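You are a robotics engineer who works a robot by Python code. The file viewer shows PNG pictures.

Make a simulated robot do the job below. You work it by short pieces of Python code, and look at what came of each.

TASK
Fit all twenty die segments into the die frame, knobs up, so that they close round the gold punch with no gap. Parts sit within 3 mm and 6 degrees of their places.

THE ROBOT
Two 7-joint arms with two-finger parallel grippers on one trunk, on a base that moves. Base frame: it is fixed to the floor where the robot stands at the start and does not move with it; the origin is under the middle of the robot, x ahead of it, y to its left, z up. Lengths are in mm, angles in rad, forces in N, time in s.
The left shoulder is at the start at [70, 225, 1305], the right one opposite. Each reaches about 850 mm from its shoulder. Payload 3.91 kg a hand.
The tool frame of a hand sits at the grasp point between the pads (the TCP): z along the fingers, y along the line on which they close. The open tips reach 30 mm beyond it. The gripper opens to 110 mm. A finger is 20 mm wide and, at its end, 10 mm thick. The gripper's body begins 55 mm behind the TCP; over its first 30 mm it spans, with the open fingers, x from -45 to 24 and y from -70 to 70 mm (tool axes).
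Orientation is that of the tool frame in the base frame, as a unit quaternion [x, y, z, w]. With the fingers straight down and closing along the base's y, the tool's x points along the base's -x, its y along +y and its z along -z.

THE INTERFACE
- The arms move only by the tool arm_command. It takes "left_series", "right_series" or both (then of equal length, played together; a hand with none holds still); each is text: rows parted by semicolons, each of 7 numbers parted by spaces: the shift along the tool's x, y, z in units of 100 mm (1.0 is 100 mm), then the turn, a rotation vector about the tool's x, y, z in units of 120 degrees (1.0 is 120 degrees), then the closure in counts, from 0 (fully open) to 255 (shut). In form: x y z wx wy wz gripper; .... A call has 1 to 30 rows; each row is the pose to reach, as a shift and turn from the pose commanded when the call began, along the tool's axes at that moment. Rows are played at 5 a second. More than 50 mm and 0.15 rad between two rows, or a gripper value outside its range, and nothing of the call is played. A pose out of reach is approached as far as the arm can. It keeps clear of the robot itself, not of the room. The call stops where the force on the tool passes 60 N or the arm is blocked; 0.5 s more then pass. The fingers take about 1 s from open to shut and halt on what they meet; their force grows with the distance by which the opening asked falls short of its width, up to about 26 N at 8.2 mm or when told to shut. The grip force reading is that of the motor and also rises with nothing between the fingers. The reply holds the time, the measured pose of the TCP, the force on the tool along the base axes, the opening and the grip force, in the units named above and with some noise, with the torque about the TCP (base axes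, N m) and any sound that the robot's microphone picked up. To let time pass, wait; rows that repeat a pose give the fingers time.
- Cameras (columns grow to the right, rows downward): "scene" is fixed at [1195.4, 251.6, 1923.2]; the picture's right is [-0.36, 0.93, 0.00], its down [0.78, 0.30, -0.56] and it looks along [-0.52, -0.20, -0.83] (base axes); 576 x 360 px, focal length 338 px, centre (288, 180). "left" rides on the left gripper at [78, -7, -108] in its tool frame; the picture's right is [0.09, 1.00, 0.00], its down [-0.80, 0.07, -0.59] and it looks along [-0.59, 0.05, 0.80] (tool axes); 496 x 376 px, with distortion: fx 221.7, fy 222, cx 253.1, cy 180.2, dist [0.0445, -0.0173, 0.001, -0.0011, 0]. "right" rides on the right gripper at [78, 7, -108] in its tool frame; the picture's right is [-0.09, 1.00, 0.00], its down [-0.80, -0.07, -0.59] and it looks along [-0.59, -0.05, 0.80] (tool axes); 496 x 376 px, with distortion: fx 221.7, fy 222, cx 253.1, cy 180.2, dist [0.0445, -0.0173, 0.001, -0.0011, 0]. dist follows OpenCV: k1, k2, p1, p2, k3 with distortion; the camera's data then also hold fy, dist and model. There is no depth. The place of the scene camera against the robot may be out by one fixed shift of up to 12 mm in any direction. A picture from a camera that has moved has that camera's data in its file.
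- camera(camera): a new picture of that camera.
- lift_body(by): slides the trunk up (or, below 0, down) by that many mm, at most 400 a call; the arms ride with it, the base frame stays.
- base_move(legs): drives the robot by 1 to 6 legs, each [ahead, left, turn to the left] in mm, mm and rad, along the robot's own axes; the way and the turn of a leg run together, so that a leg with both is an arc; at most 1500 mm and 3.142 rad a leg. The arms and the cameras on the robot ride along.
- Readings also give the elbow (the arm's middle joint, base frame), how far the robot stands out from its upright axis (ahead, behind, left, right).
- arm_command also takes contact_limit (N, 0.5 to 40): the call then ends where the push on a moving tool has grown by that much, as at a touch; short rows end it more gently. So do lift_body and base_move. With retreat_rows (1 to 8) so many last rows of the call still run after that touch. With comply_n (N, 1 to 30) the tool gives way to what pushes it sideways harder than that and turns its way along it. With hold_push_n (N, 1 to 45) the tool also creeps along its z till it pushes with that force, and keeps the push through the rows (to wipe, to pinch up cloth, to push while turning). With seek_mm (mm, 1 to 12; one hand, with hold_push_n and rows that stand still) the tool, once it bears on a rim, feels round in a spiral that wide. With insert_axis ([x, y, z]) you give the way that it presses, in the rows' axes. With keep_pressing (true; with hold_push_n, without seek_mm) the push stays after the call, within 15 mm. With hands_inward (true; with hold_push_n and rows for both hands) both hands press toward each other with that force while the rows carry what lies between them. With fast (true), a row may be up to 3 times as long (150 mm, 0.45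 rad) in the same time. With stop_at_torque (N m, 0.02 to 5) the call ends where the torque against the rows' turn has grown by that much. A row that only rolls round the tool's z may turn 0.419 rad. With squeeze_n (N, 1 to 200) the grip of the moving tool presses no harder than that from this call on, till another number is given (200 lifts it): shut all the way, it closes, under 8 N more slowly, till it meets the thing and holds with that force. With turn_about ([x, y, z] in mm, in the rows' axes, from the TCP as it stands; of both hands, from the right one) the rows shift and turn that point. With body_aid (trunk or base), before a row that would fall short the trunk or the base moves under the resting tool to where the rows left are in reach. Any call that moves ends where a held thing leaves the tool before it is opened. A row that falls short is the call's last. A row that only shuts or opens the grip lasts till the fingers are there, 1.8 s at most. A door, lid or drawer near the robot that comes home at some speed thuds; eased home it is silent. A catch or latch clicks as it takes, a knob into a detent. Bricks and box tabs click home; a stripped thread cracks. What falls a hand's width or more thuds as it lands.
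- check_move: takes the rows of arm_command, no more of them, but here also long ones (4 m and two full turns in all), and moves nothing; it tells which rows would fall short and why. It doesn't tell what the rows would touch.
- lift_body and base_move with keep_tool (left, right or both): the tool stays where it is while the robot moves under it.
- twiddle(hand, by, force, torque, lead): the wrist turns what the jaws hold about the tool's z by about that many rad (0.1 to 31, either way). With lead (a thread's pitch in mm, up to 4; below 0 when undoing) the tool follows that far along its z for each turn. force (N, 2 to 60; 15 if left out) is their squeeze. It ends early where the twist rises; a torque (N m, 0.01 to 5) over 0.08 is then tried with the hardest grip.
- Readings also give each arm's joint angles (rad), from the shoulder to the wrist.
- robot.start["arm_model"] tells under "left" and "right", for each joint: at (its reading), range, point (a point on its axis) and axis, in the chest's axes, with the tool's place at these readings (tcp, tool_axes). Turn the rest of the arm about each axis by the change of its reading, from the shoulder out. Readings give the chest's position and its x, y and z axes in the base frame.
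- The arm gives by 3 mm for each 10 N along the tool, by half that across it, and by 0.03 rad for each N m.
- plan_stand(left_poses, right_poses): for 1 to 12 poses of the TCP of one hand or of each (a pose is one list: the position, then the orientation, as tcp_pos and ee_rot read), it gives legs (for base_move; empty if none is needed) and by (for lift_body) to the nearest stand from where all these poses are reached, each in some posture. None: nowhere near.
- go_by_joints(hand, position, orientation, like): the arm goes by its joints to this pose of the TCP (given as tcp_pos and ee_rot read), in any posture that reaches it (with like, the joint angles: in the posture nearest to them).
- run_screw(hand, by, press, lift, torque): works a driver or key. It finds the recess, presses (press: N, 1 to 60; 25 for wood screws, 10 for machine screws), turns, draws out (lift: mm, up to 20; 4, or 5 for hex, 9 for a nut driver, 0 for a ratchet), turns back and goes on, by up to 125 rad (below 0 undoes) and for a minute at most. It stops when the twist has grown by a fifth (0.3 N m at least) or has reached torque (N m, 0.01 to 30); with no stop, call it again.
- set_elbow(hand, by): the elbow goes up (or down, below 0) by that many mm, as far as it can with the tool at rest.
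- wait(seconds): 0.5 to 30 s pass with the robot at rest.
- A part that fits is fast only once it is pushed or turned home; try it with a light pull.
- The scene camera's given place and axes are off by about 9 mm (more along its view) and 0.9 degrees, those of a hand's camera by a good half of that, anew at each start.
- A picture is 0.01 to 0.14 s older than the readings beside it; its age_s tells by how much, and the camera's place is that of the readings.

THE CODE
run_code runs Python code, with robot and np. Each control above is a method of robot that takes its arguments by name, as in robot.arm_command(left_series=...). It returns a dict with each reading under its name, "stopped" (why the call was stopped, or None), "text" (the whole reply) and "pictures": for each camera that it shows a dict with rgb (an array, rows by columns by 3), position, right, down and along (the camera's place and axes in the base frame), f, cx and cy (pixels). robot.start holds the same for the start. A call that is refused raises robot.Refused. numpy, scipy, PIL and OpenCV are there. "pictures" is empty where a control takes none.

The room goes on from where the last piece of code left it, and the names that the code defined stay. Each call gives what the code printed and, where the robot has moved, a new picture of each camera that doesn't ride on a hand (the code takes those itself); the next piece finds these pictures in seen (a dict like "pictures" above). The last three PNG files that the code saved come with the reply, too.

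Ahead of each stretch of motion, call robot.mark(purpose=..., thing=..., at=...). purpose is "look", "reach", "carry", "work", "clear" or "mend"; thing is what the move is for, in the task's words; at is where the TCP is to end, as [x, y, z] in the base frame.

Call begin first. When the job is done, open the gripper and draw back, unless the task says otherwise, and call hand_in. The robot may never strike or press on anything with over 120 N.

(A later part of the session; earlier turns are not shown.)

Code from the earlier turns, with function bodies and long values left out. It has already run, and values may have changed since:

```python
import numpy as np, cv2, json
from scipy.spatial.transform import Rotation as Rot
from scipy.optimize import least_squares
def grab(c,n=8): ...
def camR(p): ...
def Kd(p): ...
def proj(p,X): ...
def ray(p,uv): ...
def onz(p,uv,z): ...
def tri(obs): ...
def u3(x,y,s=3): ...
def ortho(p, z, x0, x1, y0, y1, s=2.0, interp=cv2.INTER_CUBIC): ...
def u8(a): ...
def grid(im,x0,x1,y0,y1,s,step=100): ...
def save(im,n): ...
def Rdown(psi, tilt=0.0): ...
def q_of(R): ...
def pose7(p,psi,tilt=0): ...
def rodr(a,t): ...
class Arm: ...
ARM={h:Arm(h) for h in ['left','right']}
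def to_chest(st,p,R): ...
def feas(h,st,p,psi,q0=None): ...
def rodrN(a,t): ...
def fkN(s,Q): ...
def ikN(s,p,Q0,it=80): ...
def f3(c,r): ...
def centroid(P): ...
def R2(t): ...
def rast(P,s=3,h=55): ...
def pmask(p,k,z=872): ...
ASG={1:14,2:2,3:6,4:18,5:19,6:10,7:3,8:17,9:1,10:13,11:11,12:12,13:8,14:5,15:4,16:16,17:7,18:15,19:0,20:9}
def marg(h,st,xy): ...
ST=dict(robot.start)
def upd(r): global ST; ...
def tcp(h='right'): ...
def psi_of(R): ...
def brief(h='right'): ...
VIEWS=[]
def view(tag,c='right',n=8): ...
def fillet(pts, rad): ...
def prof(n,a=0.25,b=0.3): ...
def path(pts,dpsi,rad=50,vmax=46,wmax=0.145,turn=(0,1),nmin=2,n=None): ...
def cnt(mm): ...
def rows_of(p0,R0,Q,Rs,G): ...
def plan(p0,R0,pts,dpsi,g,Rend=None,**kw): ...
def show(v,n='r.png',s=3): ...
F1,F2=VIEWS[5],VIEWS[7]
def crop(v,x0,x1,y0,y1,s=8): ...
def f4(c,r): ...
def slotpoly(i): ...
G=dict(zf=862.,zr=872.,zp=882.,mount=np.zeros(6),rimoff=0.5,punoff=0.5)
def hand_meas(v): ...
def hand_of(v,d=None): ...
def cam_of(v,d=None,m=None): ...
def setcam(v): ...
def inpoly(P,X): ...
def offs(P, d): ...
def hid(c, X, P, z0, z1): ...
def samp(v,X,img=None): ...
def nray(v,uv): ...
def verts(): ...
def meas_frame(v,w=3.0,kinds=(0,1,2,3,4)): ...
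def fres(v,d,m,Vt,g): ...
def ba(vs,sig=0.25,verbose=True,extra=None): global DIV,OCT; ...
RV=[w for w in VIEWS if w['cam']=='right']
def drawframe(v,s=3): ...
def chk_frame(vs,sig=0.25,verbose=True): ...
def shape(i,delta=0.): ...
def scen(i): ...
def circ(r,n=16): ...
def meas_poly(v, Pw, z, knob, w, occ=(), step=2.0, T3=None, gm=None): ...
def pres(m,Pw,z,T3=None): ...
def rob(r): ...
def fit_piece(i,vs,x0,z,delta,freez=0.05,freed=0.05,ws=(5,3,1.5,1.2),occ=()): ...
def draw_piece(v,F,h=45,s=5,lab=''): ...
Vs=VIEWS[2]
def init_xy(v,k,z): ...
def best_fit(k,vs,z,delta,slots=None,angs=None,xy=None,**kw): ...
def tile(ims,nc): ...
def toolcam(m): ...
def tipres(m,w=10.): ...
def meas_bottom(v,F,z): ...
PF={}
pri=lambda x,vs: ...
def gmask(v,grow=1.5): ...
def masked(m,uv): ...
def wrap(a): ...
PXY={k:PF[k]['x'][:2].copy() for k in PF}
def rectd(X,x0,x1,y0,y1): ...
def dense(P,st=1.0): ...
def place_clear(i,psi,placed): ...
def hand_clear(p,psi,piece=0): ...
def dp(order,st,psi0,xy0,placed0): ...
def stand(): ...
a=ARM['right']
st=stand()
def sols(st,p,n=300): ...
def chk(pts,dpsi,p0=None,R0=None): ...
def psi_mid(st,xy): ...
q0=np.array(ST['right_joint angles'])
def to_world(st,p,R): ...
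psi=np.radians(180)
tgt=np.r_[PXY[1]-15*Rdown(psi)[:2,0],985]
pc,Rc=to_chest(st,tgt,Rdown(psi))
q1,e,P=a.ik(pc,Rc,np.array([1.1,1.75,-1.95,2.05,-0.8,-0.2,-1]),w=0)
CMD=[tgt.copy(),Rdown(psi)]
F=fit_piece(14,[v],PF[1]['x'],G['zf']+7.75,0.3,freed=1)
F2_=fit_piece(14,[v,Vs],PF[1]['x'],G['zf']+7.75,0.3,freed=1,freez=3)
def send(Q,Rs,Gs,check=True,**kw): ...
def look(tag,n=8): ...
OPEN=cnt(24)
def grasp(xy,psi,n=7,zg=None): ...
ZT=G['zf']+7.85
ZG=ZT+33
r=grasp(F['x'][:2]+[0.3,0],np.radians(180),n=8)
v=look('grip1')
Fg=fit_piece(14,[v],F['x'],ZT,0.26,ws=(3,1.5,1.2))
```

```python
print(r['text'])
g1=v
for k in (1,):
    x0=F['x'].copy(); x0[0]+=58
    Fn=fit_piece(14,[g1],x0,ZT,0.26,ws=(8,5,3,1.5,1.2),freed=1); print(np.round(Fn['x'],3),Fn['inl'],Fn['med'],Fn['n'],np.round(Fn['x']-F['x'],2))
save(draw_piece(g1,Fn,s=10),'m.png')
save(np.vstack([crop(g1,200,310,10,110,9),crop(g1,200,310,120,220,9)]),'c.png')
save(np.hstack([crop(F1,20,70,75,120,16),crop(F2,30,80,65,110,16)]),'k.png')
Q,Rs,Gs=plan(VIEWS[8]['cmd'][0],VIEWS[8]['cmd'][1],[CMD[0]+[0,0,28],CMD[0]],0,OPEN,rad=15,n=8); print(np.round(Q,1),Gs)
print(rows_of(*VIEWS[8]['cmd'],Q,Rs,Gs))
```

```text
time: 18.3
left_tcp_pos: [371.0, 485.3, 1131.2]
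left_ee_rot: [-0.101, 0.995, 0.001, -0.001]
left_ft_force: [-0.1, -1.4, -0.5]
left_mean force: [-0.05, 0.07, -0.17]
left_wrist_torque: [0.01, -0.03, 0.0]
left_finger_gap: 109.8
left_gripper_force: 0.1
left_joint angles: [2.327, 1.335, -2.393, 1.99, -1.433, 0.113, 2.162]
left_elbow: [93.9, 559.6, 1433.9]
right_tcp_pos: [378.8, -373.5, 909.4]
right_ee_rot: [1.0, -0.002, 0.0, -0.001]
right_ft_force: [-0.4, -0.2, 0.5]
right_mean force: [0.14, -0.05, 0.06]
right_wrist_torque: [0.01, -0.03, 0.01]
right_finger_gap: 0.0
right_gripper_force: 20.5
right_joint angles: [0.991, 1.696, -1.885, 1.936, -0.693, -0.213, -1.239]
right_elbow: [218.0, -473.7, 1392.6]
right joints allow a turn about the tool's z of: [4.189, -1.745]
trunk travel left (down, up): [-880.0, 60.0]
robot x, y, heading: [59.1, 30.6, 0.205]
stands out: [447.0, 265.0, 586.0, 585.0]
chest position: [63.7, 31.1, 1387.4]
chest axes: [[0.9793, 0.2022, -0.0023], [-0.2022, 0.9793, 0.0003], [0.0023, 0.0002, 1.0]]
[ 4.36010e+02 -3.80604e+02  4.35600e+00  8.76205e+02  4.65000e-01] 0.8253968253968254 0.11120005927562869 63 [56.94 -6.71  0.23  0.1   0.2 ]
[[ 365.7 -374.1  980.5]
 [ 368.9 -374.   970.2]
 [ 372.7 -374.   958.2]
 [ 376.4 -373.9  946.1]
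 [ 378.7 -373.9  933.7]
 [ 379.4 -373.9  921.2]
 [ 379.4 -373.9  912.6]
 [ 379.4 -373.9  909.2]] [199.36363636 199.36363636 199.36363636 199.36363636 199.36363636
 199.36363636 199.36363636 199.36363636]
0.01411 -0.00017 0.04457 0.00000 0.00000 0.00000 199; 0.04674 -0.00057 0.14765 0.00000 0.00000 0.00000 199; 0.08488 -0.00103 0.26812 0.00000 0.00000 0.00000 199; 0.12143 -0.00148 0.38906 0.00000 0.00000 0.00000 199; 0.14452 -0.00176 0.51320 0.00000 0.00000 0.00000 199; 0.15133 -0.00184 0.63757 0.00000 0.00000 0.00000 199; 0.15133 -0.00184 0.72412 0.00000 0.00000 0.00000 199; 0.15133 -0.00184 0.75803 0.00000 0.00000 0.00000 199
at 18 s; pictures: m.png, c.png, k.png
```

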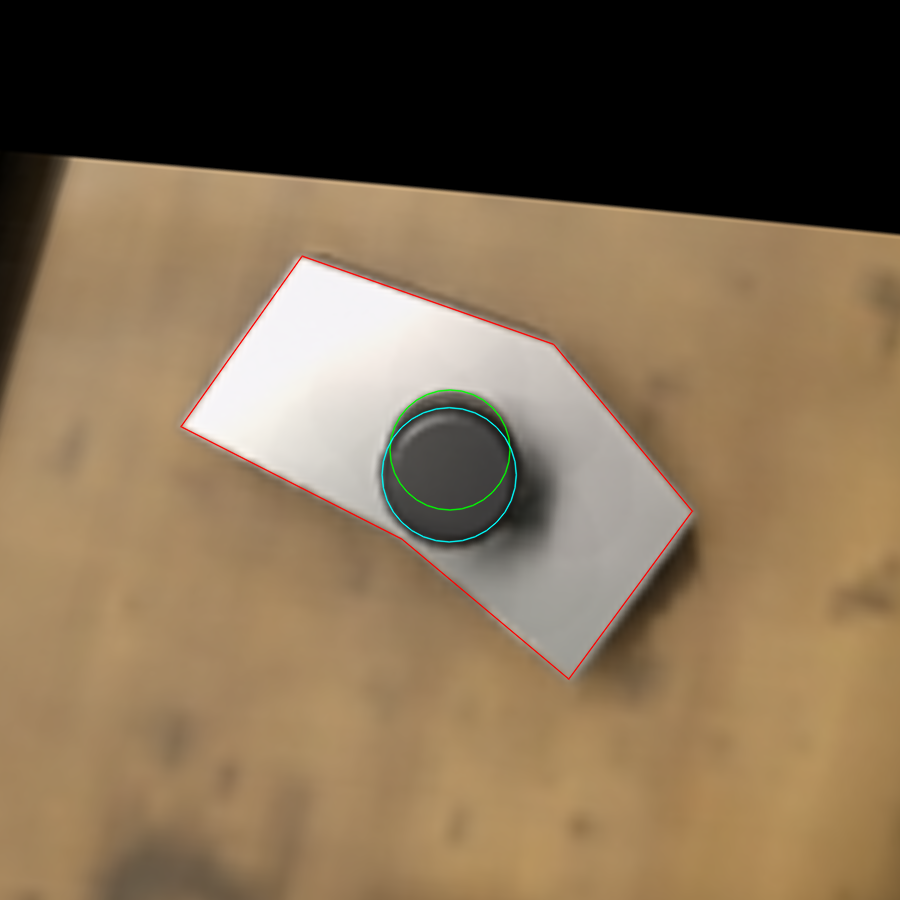

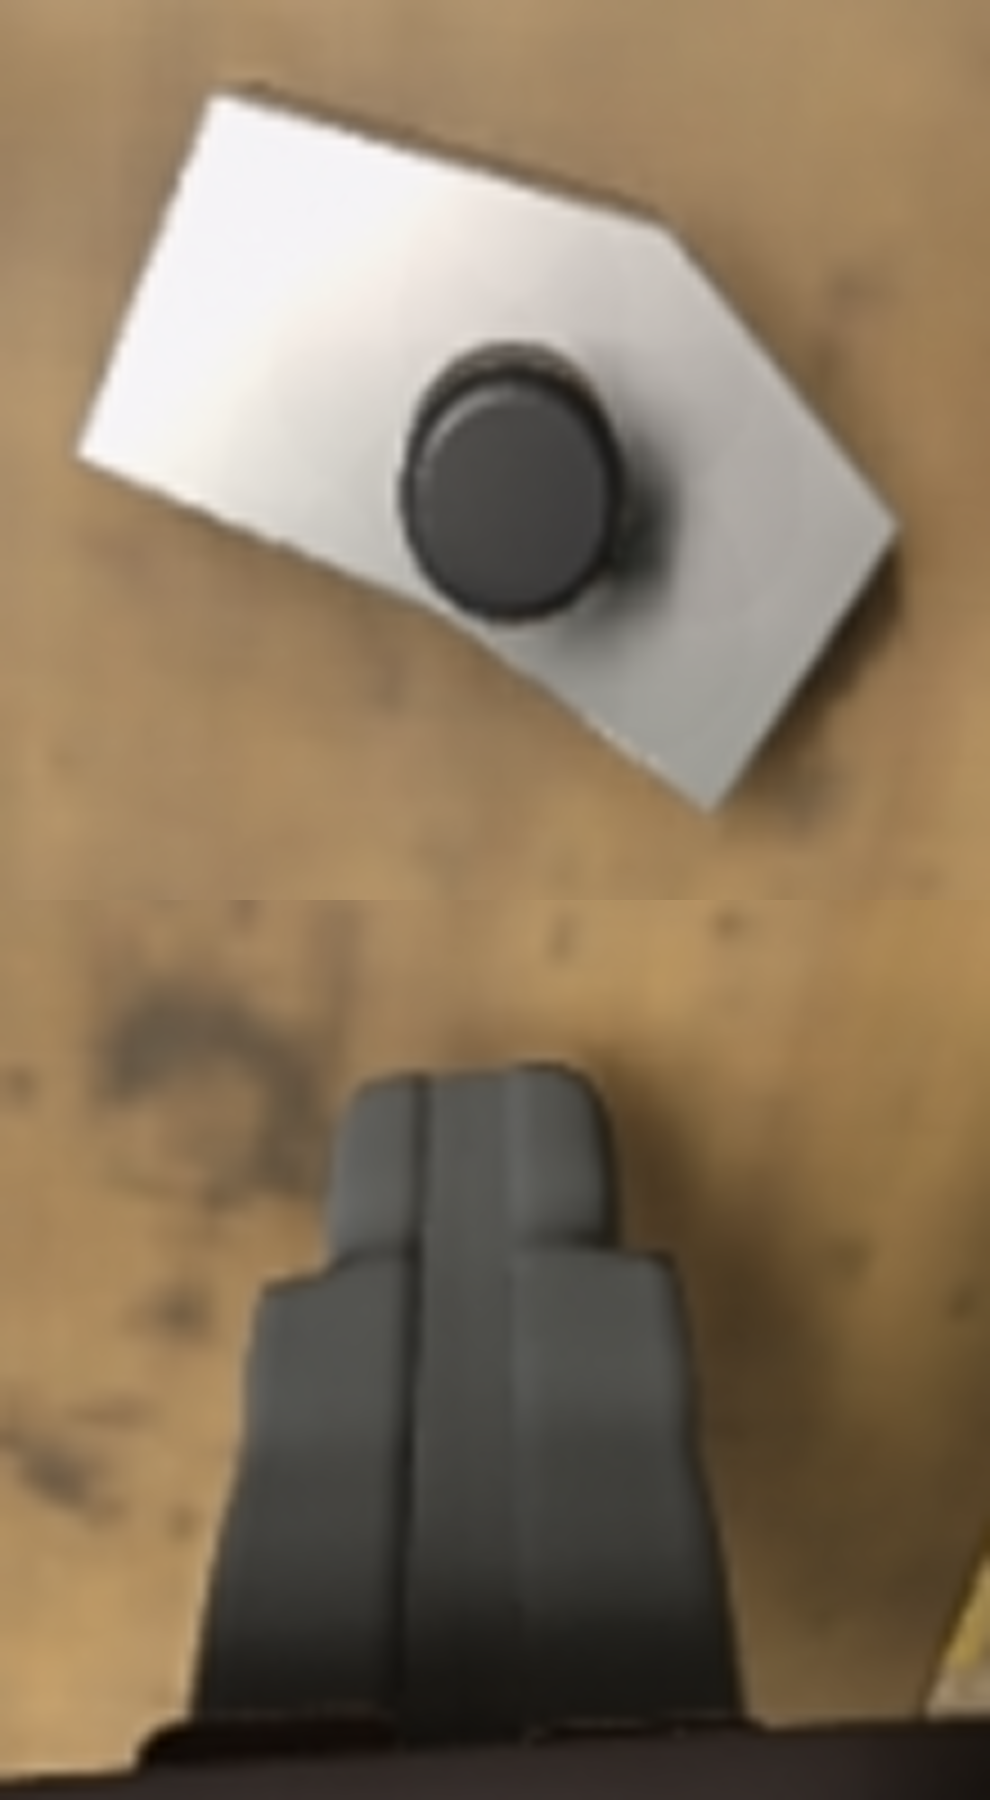

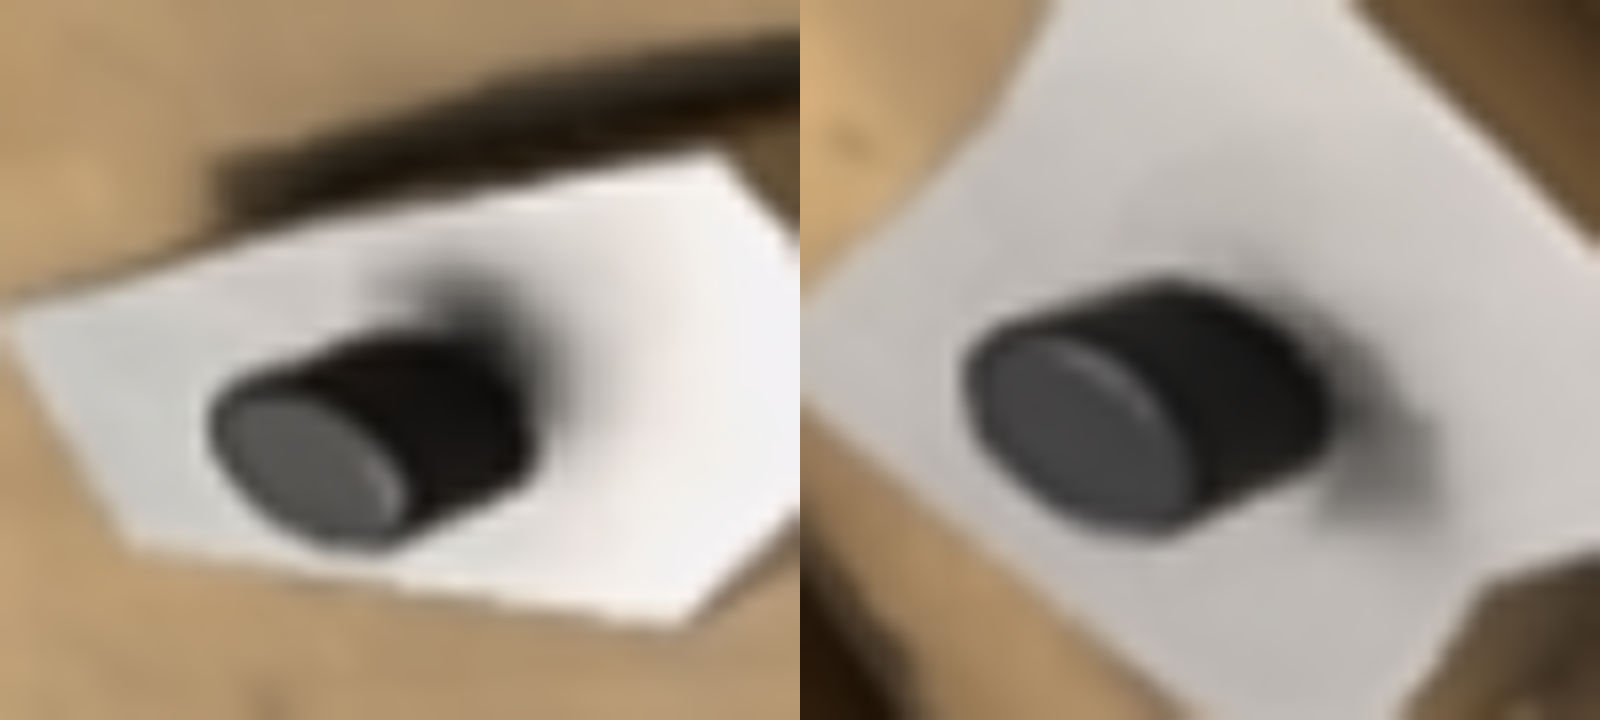

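```python
robot.mark(purpose='mend',thing='die segment 1 of 20, which slid away from the fingers',at=[436,-381,909])
xy=Fn['x'][:2]+[0.6,-0.3]
Q,Rs,Gs=plan(CMD[0],CMD[1],[CMD[0]+[12,0,28],np.r_[xy,938]],0,OPEN,rad=20,n=6)
r=send(Q,Rs,Gs); brief(); print(CMD[0])
v=look('hov1b')
for w_ in (3,1.5): meas_frame(v,w_)
RV.append(v); chk_frame(RV,verbose=False); print(hand_of(v)[0]-CMD[0],Rot.from_matrix(hand_of(v)[1]@CMD[1].T).as_rotvec())
Fg=fit_piece(14,[v,g1],Fn['x'],ZT,0.4,ws=(3,1.5,1.2),freed=1,freez=1); print(np.round(Fg['x'],3),Fg['inl'],Fg['med'],Fg['n'],Fn['x'])
save(drawframe(v),'r.png')
```

```text
t 20.1 stopped None tcp [ 436.7 -381.3  938.5] psi 179.8 lean [-0.002  0.002] F [-0.3, -0.6, 0.9] gap 24.1 gf 0.1 q [ 1.05  1.65 -1.75  1.84 -0.88 -0.14 -1.22] chest z 1386.6
[ 436.6096029  -380.90383864  938.        ]
[-0.06191923 -0.36849148 -0.25173113] [ 0.00189987 -0.00039707 -0.00260241]
[ 4.36048e+02 -3.80372e+02  4.35700e+00  8.75949e+02  4.22000e-01] 0.81 0.12454597682940044 98 [ 4.36009603e+02 -3.80603839e+02  4.35577472e+00  8.76205158e+02
  4.65429508e-01]
at 20 s; pictures: scene, r.png
```

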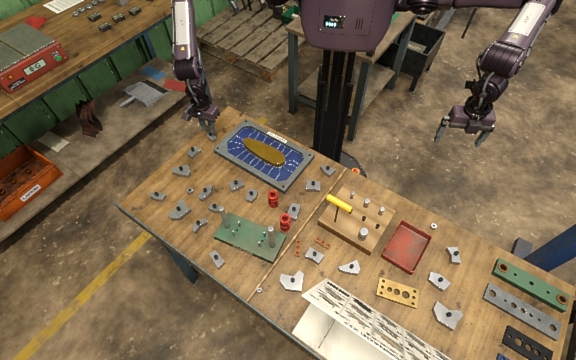

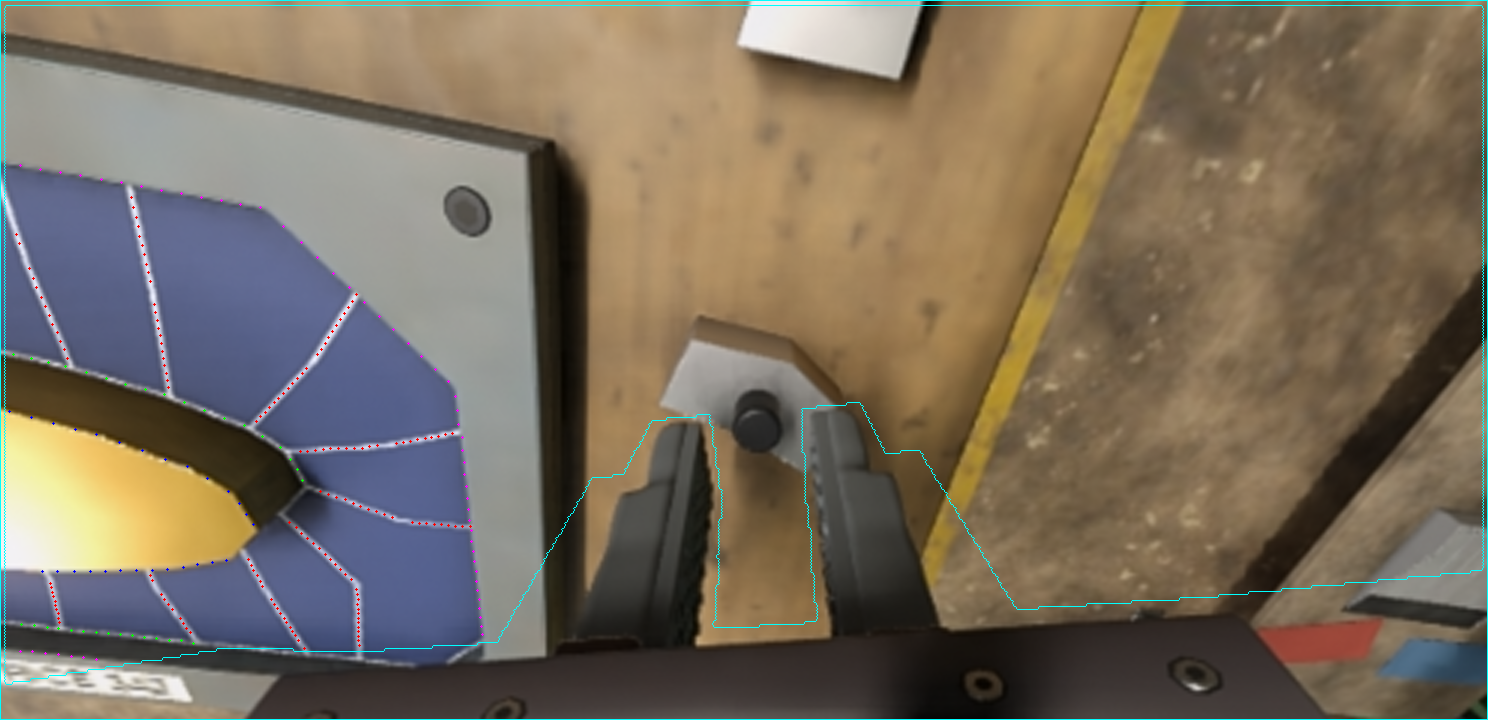

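```python
tgt=np.r_[Fg['x'][:2]+[0.2,0.2],ZG-0.5]
Q,Rs,Gs=plan(CMD[0],CMD[1],[tgt],0,OPEN,n=6)
r=send(Q,Rs,Gs,contact_limit=5); brief(); print(CMD[0])
v=look('pre1')
for w_ in (3,1.5): meas_frame(v,w_)
RV.append(v); chk_frame(RV,verbose=False); print(hand_of(v)[0]-CMD[0],Rot.from_matrix(hand_of(v)[1]@CMD[1].T).as_rotvec())
Fh=fit_piece(14,[v],Fg['x'],ZT,0.4,ws=(3,1.5,1.2)); print(np.round(Fh['x'],3),Fh['inl'],Fh['med'],Fh['n'])
save(crop(v,190,320,100,210,9),'c.png'); save(draw_piece(v,Fh,s=10),'m.png')
```

```text
STOPPED stopped in row 6 (right hand): the force on the tool changed by as much as was asked; the commanded pose now lies on the row's line, as far along as the tool got
t 22.3 stopped stopped in row 6 (right hand): the force on the tool changed by as much as was asked; the commanded pose now lies on the row's line, as far along as the tool got tcp [ 436.1 -381.4  909.6] psi 179.8 lean [-0.002  0.002] F [-0.6, 0.6, 0.5] gap 24.1 gf 0.3 q [ 1.    1.58 -1.78  1.78 -0.8  -0.14 -1.22] chest z 1386.5
[ 436.1 -381.4  909.6]
[-0.0268596   1.35211556  0.18503482] [ 0.00102781 -0.00203902  0.00165786]
[ 4.36297e+02 -3.80190e+02  4.35500e+00  8.76198e+02  3.81000e-01] 1.0 0.10828323755105801 20
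at 22 s; pictures: scene, c.png, m.png
```

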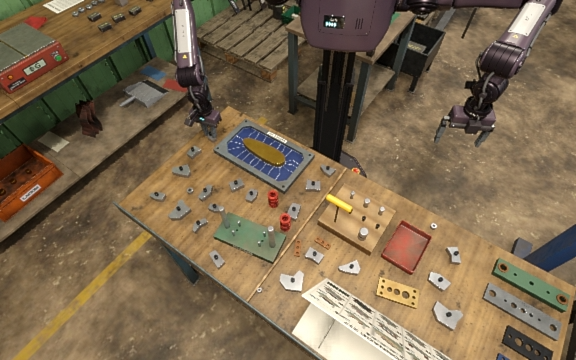

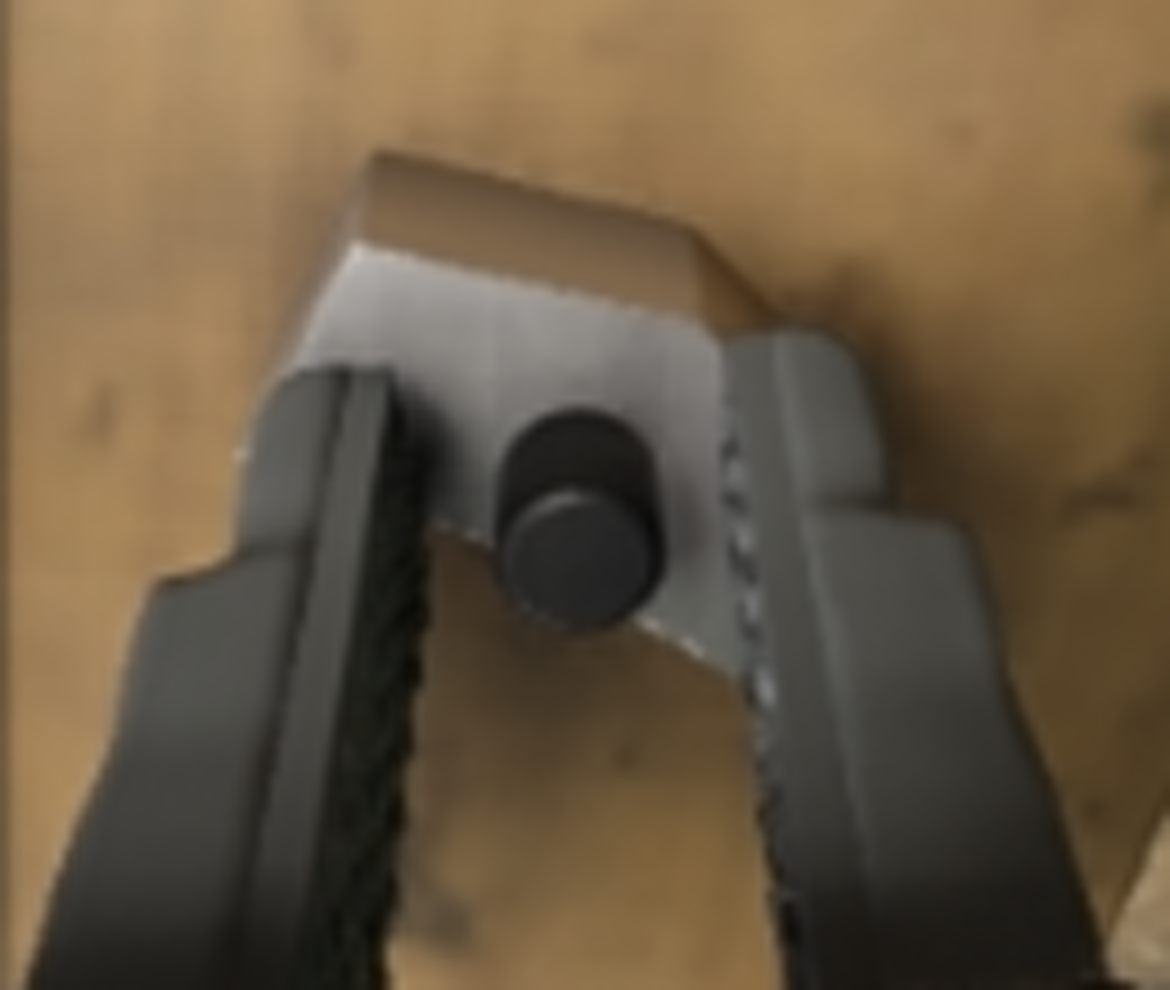

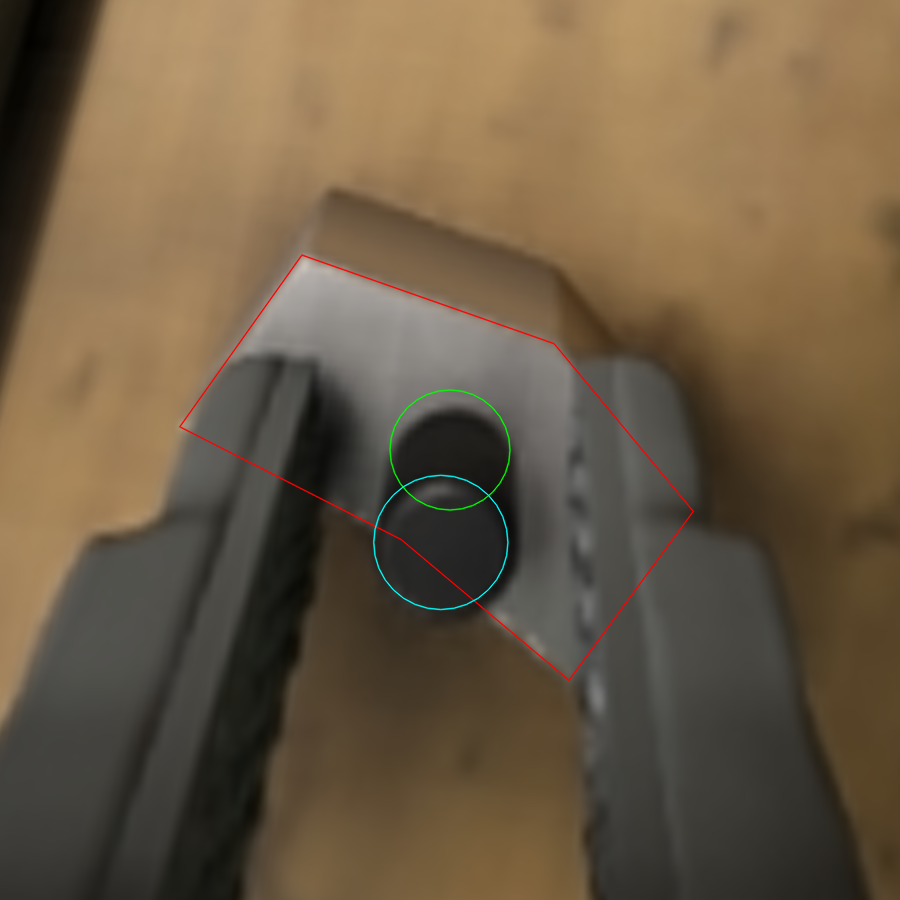

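```python
def _gmask(v,grow=1.2):
    gap=v['gap']; m=np.zeros((376,496),np.uint8); cam=toolcam(G['mount'])
    for s in (-1,1):
        for (z0,t0,w0),(z1,t1,w1) in [((32.3,10.5,9.8),(8,11,9.8)),((9,14,10),(-55,17,11))]:
            pts=[(x*(w+grow*0.7),s*(gap/2+y),z) for z,t,w in((z0,t0,w0),(z1,t1,w1)) for x in(-1,1) for y in(-grow*0.5,t+grow)]
            uv=proj(cam,np.array(pts,float)); uv=uv[uv[:,0]>-5000]
            cv2.fillConvexPoly(m,cv2.convexHull(np.round(uv).astype(np.int32)),1)
    cv2.fillPoly(m,[np.array([(0,228),(75,216),(120,217),(400,199),(496,190),(496,376),(0,376)])],1)
    m[:2]=1;m[:,:2]=1;m[:,-2:]=1
    return m>0
def gmask(v,grow=1.2): return _gmask(v,grow)
KR,KH=6.1,16.
ZG=ZT+36.5
CMD[0]=hand_of(v)[0].copy(); CMD[1]=v['cmd'][1]=VIEWS[-2]['cmd'][1].copy()
tgt=np.r_[CMD[0][:2]+[0,-0.3],ZG]
r=send([tgt,tgt,tgt],[CMD[1]]*3,[OPEN,OPEN,255],squeeze_n=12); brief(); print(r['right_mean force'])
v=look('grip1b')
for w_ in (3,1.5): meas_frame(v,w_)
RV.append(v); chk_frame(RV,verbose=False); print(hand_of(v)[0]-CMD[0],Rot.from_matrix(hand_of(v)[1]@CMD[1].T).as_rotvec())
Fh=fit_piece(14,[v],Fg['x'],ZT,0.4,ws=(3,1.5,1.2)); print(np.round(Fh['x'],3),Fh['inl'],Fh['med'],Fh['n'],Fg['x'])
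save(drawframe(v),'r.png'); save(draw_piece(v,Fh,s=10),'m.png')
```

```text
Traceback (most recent call last):
  File "code31", line 15, in <module>
    CMD[0]=hand_of(v)[0].copy(); CMD[1]=v['cmd'][1]=VIEWS[-2]['cmd'][1].copy()
                                        ~~~~~~~~^^^
TypeError: 'tuple' object does not support item assignment
at 22 s; pictures: none, as the robot has not moved
```

```python
CMD[0]=hand_of(v)[0].copy(); CMD[1]=VIEWS[-2]['cmd'][1].copy()
tgt=np.r_[CMD[0][:2]+[0,-0.3],ZG]
r=send([tgt,tgt,tgt],[CMD[1]]*3,[OPEN,OPEN,255],squeeze_n=12); brief(); print(r['right_mean force'])
v=look('grip1b')
for w_ in (3,1.5): meas_frame(v,w_)
RV.append(v); chk_frame(RV,verbose=False); print(hand_of(v)[0]-CMD[0],Rot.from_matrix(hand_of(v)[1]@CMD[1].T).as_rotvec())
Fh=fit_piece(14,[v],Fg['x'],ZT,0.4,ws=(3,1.5,1.2)); print(np.round(Fh['x'],3),Fh['inl'],Fh['med'],Fh['n'],Fg['x'])
save(drawframe(v),'r.png'); save(draw_piece(v,Fh,s=10),'m.png')
```

```text
t 24.3 stopped None tcp [ 436.2 -380.5  912.6] psi 179.8 lean [-0.006  0.004] F [-0.2, 0.1, 0.5] gap 12.8 gf 8.8 q [ 1.    1.58 -1.78  1.78 -0.81 -0.14 -1.22] chest z 1386.6
[-0.13, -0.03, 0.17]
[ 0.13427624  0.1090126  -0.26199981] [ 0.00354134  0.00529835 -0.00366274]
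[ 4.35788e+02 -3.79877e+02  4.37700e+00  8.76198e+02  3.83000e-01] 0.96 0.06633754910378759 25 [ 4.36048312e+02 -3.80372435e+02  4.35727082e+00  8.75949368e+02
  4.22177805e-01]
at 24 s; pictures: scene, r.png, m.png
```

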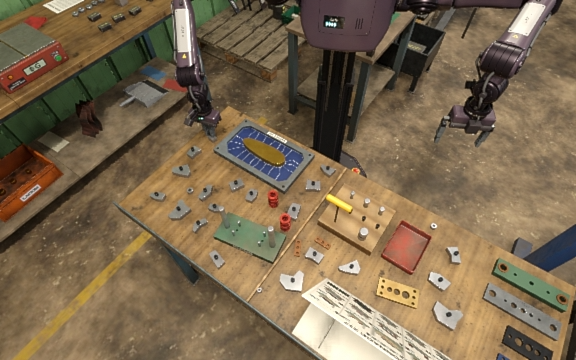

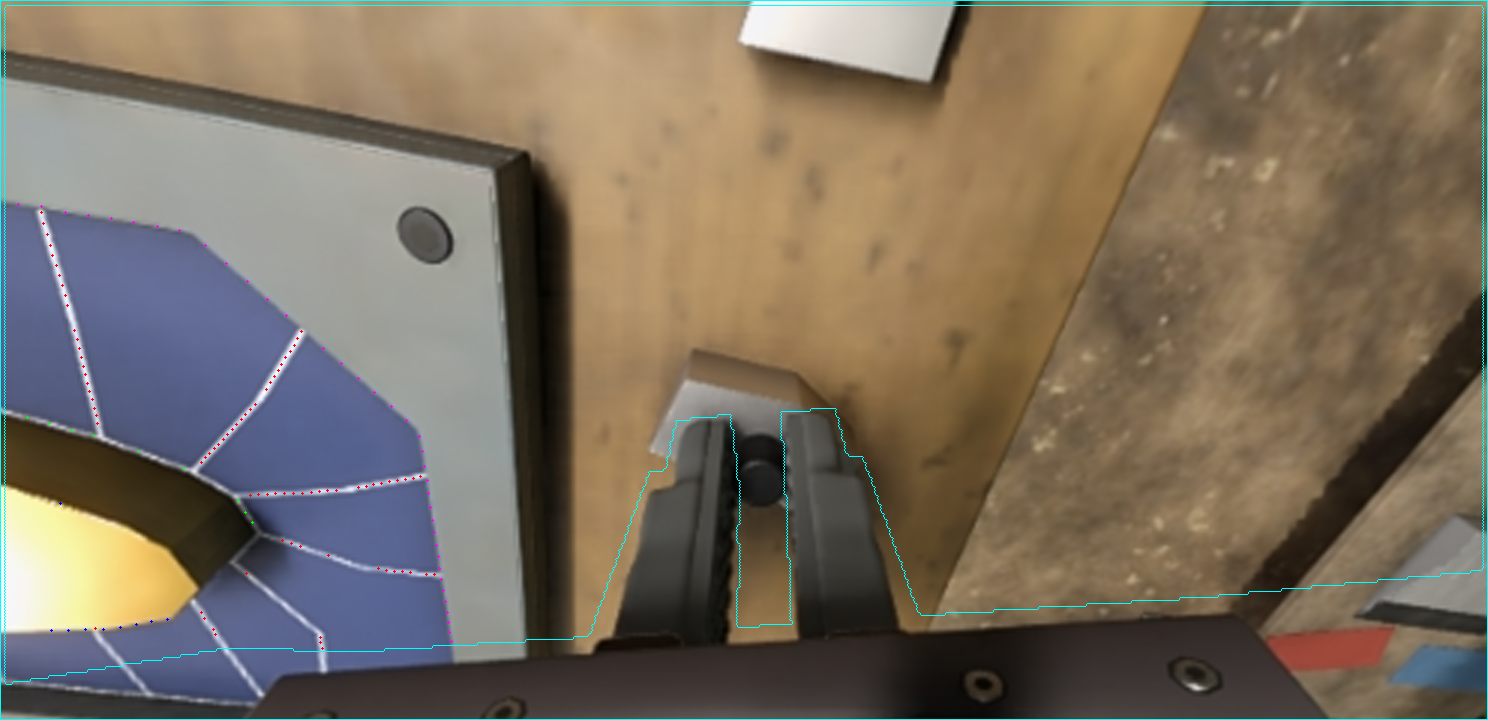

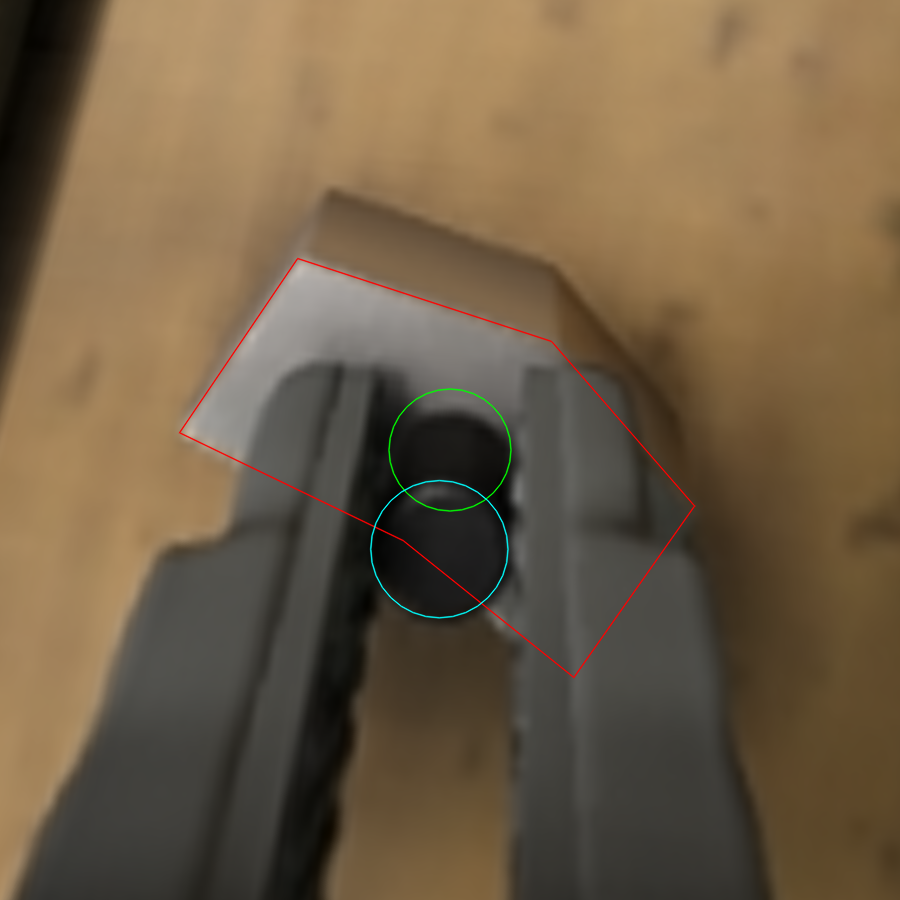

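```python
DEL=0.4; TH=20.
PLACED={}   # slot -> pose x,y,theta
def ppoly(i,x,d=None): return shape(i,DEL if d is None else d)@R2(x[2]).T+x[:2]
def occ_placed(skip=()):
    o=[]
    for j,x in PLACED.items():
        if j in skip: continue
        o+=[(ppoly(j,x),G['zf'],G['zf']+TH),(circ(7)+x[:2],G['zf']+TH,G['zf']+TH+16.5)]
    return o
def gvec(): return np.array([G['zf'],G['zr'],G['zp'],G['rimoff'],G['punoff'],0,0])
def localize(v,ws=(3,1.5),held=None):
    v['occ']=occ_placed()+([held] if held else []); ps=np.r_[[0.6]*3,[0.0012]*3]
    for w_ in ws:
        if meas_frame(v,w_)<8: print('few frame points'); return None
        Vt=verts(); g=gvec()
        s=least_squares(lambda d:np.r_[rob(fres(v,d,G['mount'],Vt,g)/(0.25 if w_<2 else 0.5)),d/ps],v['d'],x_scale=ps); v['d']=s.x; setcam(v)
    r=fres(v,v['d'],G['mount'],Vt,g); v['C']=np.linalg.inv(s.jac.T@s.jac)
    return len(r),round(float(np.median(np.abs(r))),3),np.round(v['d'][:3],2),np.round(np.sqrt(np.diag(v['C']))[:3],2)
HELD={}
def set_held(i,v,x,ztop):
    p,R=hand_of(v); Rp=Rot.from_euler('z',x[2]).as_matrix()
    HELD.update(i=i,t=R.T@(np.r_[x[:2],ztop]-p),R=R.T@Rp)
def held_world(p,R):
    t=p+R@HELD['t']; Rp=R@HELD['R']; return t,Rp,np.arctan2(Rp[1,0]-Rp[0,1],Rp[0,0]+Rp[1,1])
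def held_occ(v):
    t,Rp,th=held_world(*hand_of(v)); return (ppoly(HELD['i'],np.r_[t[:2],th],-0.5),t[2]-TH,t[2])
def fit_held(v,ws=(2.5,1.5,1.2),tilt=0.002,sz=0.05,upd_=True):
    i=HELD['i']; P=shape(i,DEL); p,R=hand_of(v); t0,R0_,_=held_world(p,R); gm=gmask(v); y=np.zeros(6)
    T=lambda y:(Rot.from_rotvec(y[3:]).as_matrix()@R0_,t0+y[:3])
    for w_ in ws:
        m=meas_poly(v,P,0.,np.zeros(2),w_,step=1.2,T3=T(y),gm=gm)
        if m is None: print('no edges'); return None
        s=least_squares(lambda y:np.r_[rob(pres(m,P,0.,T(y))/max(0.25,0.25*w_)),y/[1,1,sz,tilt,tilt,0.04]],y,x_scale=[1,1,1,.02,.02,.02]); y=s.x
    r=pres(m,P,0.,T(y)); Rp,t=T(y); sd=np.sqrt(np.diag(np.linalg.inv(s.jac.T@s.jac)))
    if upd_: HELD.update(t=R.T@(t-p),R=R.T@Rp)
    v['hm_']=m; v['held']=(Rp,t,i)
    return dict(y=y,n=len(r),tot=m['tot'],med=np.median(np.abs(r)),inl=(np.abs(r)<0.4).mean(),sd=sd)
def say(Fh): print('held shift',np.round(Fh['y'][:3],2),'deg',np.round(np.degrees(Fh['y'][3:]),2),'n',Fh['n'],'/',Fh['tot'],'med %.2f inl %.2f'%(Fh['med'],Fh['inl']),'sd',np.round(Fh['sd'][:2],2),round(np.degrees(Fh['sd'][5]),2))
def draw_held(v,s=8,box=(180,330,85,205)):
    x0,x1,y0,y1=box; im=u8(255*(np.clip(crop(v,x0,x1,y0,y1,s),0,255)/255)**0.8)
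    px=lambda X:np.round(((proj(v,X)-[x0,y0]+.5)*s-.5)*16).astype(np.int32)
    if 'held' in v:
        Rp,t,i=v['held']; P=shape(i,DEL)
        for z,c in ((0,(255,0,0)),(-TH,(255,160,0))): cv2.polylines(im,[px(np.c_[P,np.full(len(P),z)]@Rp.T+t)],True,c,1,cv2.LINE_AA,4)
        for a_,b_ in v['hm_']['uv']: cv2.circle(im,(int((a_-x0+.5)*s),int((b_-y0+.5)*s)),2,(0,255,0),-1)
    for j,x in PLACED.items():
        P=ppoly(j,x); q=px(np.c_[P,np.full(len(P),G['zf']+TH)])
        if np.abs(q).max()<1e5: cv2.polylines(im,[q],True,(0,255,255),1,cv2.LINE_AA,4)
    return im
def hand_for(xy,th,zbot,pa,Ra):
    # actual hand pose that puts the held piece at xy,th with its underside at zbot; only yaw changes from (pa,Ra)
    t,Rp,th0=held_world(pa,Ra); d=th-th0; Rn=Rot.from_euler('z',d).as_matrix()@Ra
    return np.r_[xy,zbot+TH]-Rn@HELD['t'],d
def carry(i,turn,via=(),zc=975,off=(0,0),zb=None,**kw):
    zb=G['zp']+3.5 if zb is None else zb
    pa,Ra=CMD[0],CMD[1]; t,Rp,th0=held_world(pa,Ra); d=wrap(-th0)
    if abs(d-turn)>np.pi: d+=2*np.pi*np.sign(turn-d)
    tgt,_=hand_for(scen(i)+off,0.,zb,pa,Ra)
    pts=[np.r_[pa[:2],via[0][2] if via else zc]]+[np.array(p,float) for p in via]+[np.r_[tgt[:2],zc],tgt]
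    Q,Rs,Gs=plan(CMD[0],CMD[1],pts,d,255,rad=[30]+[60]*len(via)+[14],turn=(0.08,0.93),**kw)
    return Q,Rs,Gs
def send_long(Q,Rs,Gs,**kw):
    for a_ in range(0,len(Q),30):
        r=send(Q[a_:a_+30],Rs[a_:a_+30],Gs[a_:a_+30],**kw)
        if r['stopped']: break
    return r
gv=v
set_held(14,gv,Fh['x'],ZT); Fq=fit_held(gv); say(Fq); print(HELD['t'])
Q,Rs,Gs=carry(14,np.radians(110)); print(len(Q),np.round(Q[-3:],1))
robot.mark(purpose='carry',thing='die segment 1 of 20',at=[*scen(14).round().tolist(),925])
r=send(Q,Rs,Gs); brief(); print(r['right_mean force'] if 'right_mean force' in r else '')
v=look('above14'); print(localize(v,held=held_occ(v))); print('track',hand_of(v)[0]-CMD[0],Rot.from_matrix(hand_of(v)[1]@CMD[1].T).as_rotvec())
Fq=fit_held(v); say(Fq); t,Rp,th=held_world(*hand_of(v)); print('err',t[:2]-scen(14),np.degrees(th),'bottom',t[2]-TH,'tilt',Rp[:2,2])
save(drawframe(v),'r.png'); save(draw_held(v),'m.png')
```

```text
held shift [0.01 0.01 0.  ] deg [ 0.01  0.01 -0.04] n 42 / 42 med 0.05 inl 0.95 sd [0.07 0.06] 0.33
[-0.21649305 -0.24447    36.23872414]
19 [[401.8 -91.9 963.7]
 [401.8 -91.8 955.8]
 [401.8 -91.8 952.1]]
t 29.1 stopped None tcp [402.4 -93.3 952.6] psi -70.8 lean [-0.0012 -0.0016] F [0.2, -0.2, -2.5] gap 12.7 gf 12.6 q [ 1.1   0.96 -1.7   2.12 -1.25 -0.49 -2.17] chest z 1384.9

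(390, 0.06, array([ 0.33,  1.48, -0.54]), array([0.06, 0.07, 0.09]))
track [0.65274265 0.48561827 0.11353916] [-0.00244091  0.00144891  0.00238029]
held shift [-1.75  0.27  0.  ] deg [-0.   -0.01 -0.51] n 39 / 43 med 0.18 inl 0.85 sd [0.08 0.08] 0.44
err [-1.14983746  0.66830819] -0.37468908798219863 bottom 896.0090224877524 tilt [-0.0002352  -0.00346359]
at 29 s; pictures: scene, r.png, m.png
```

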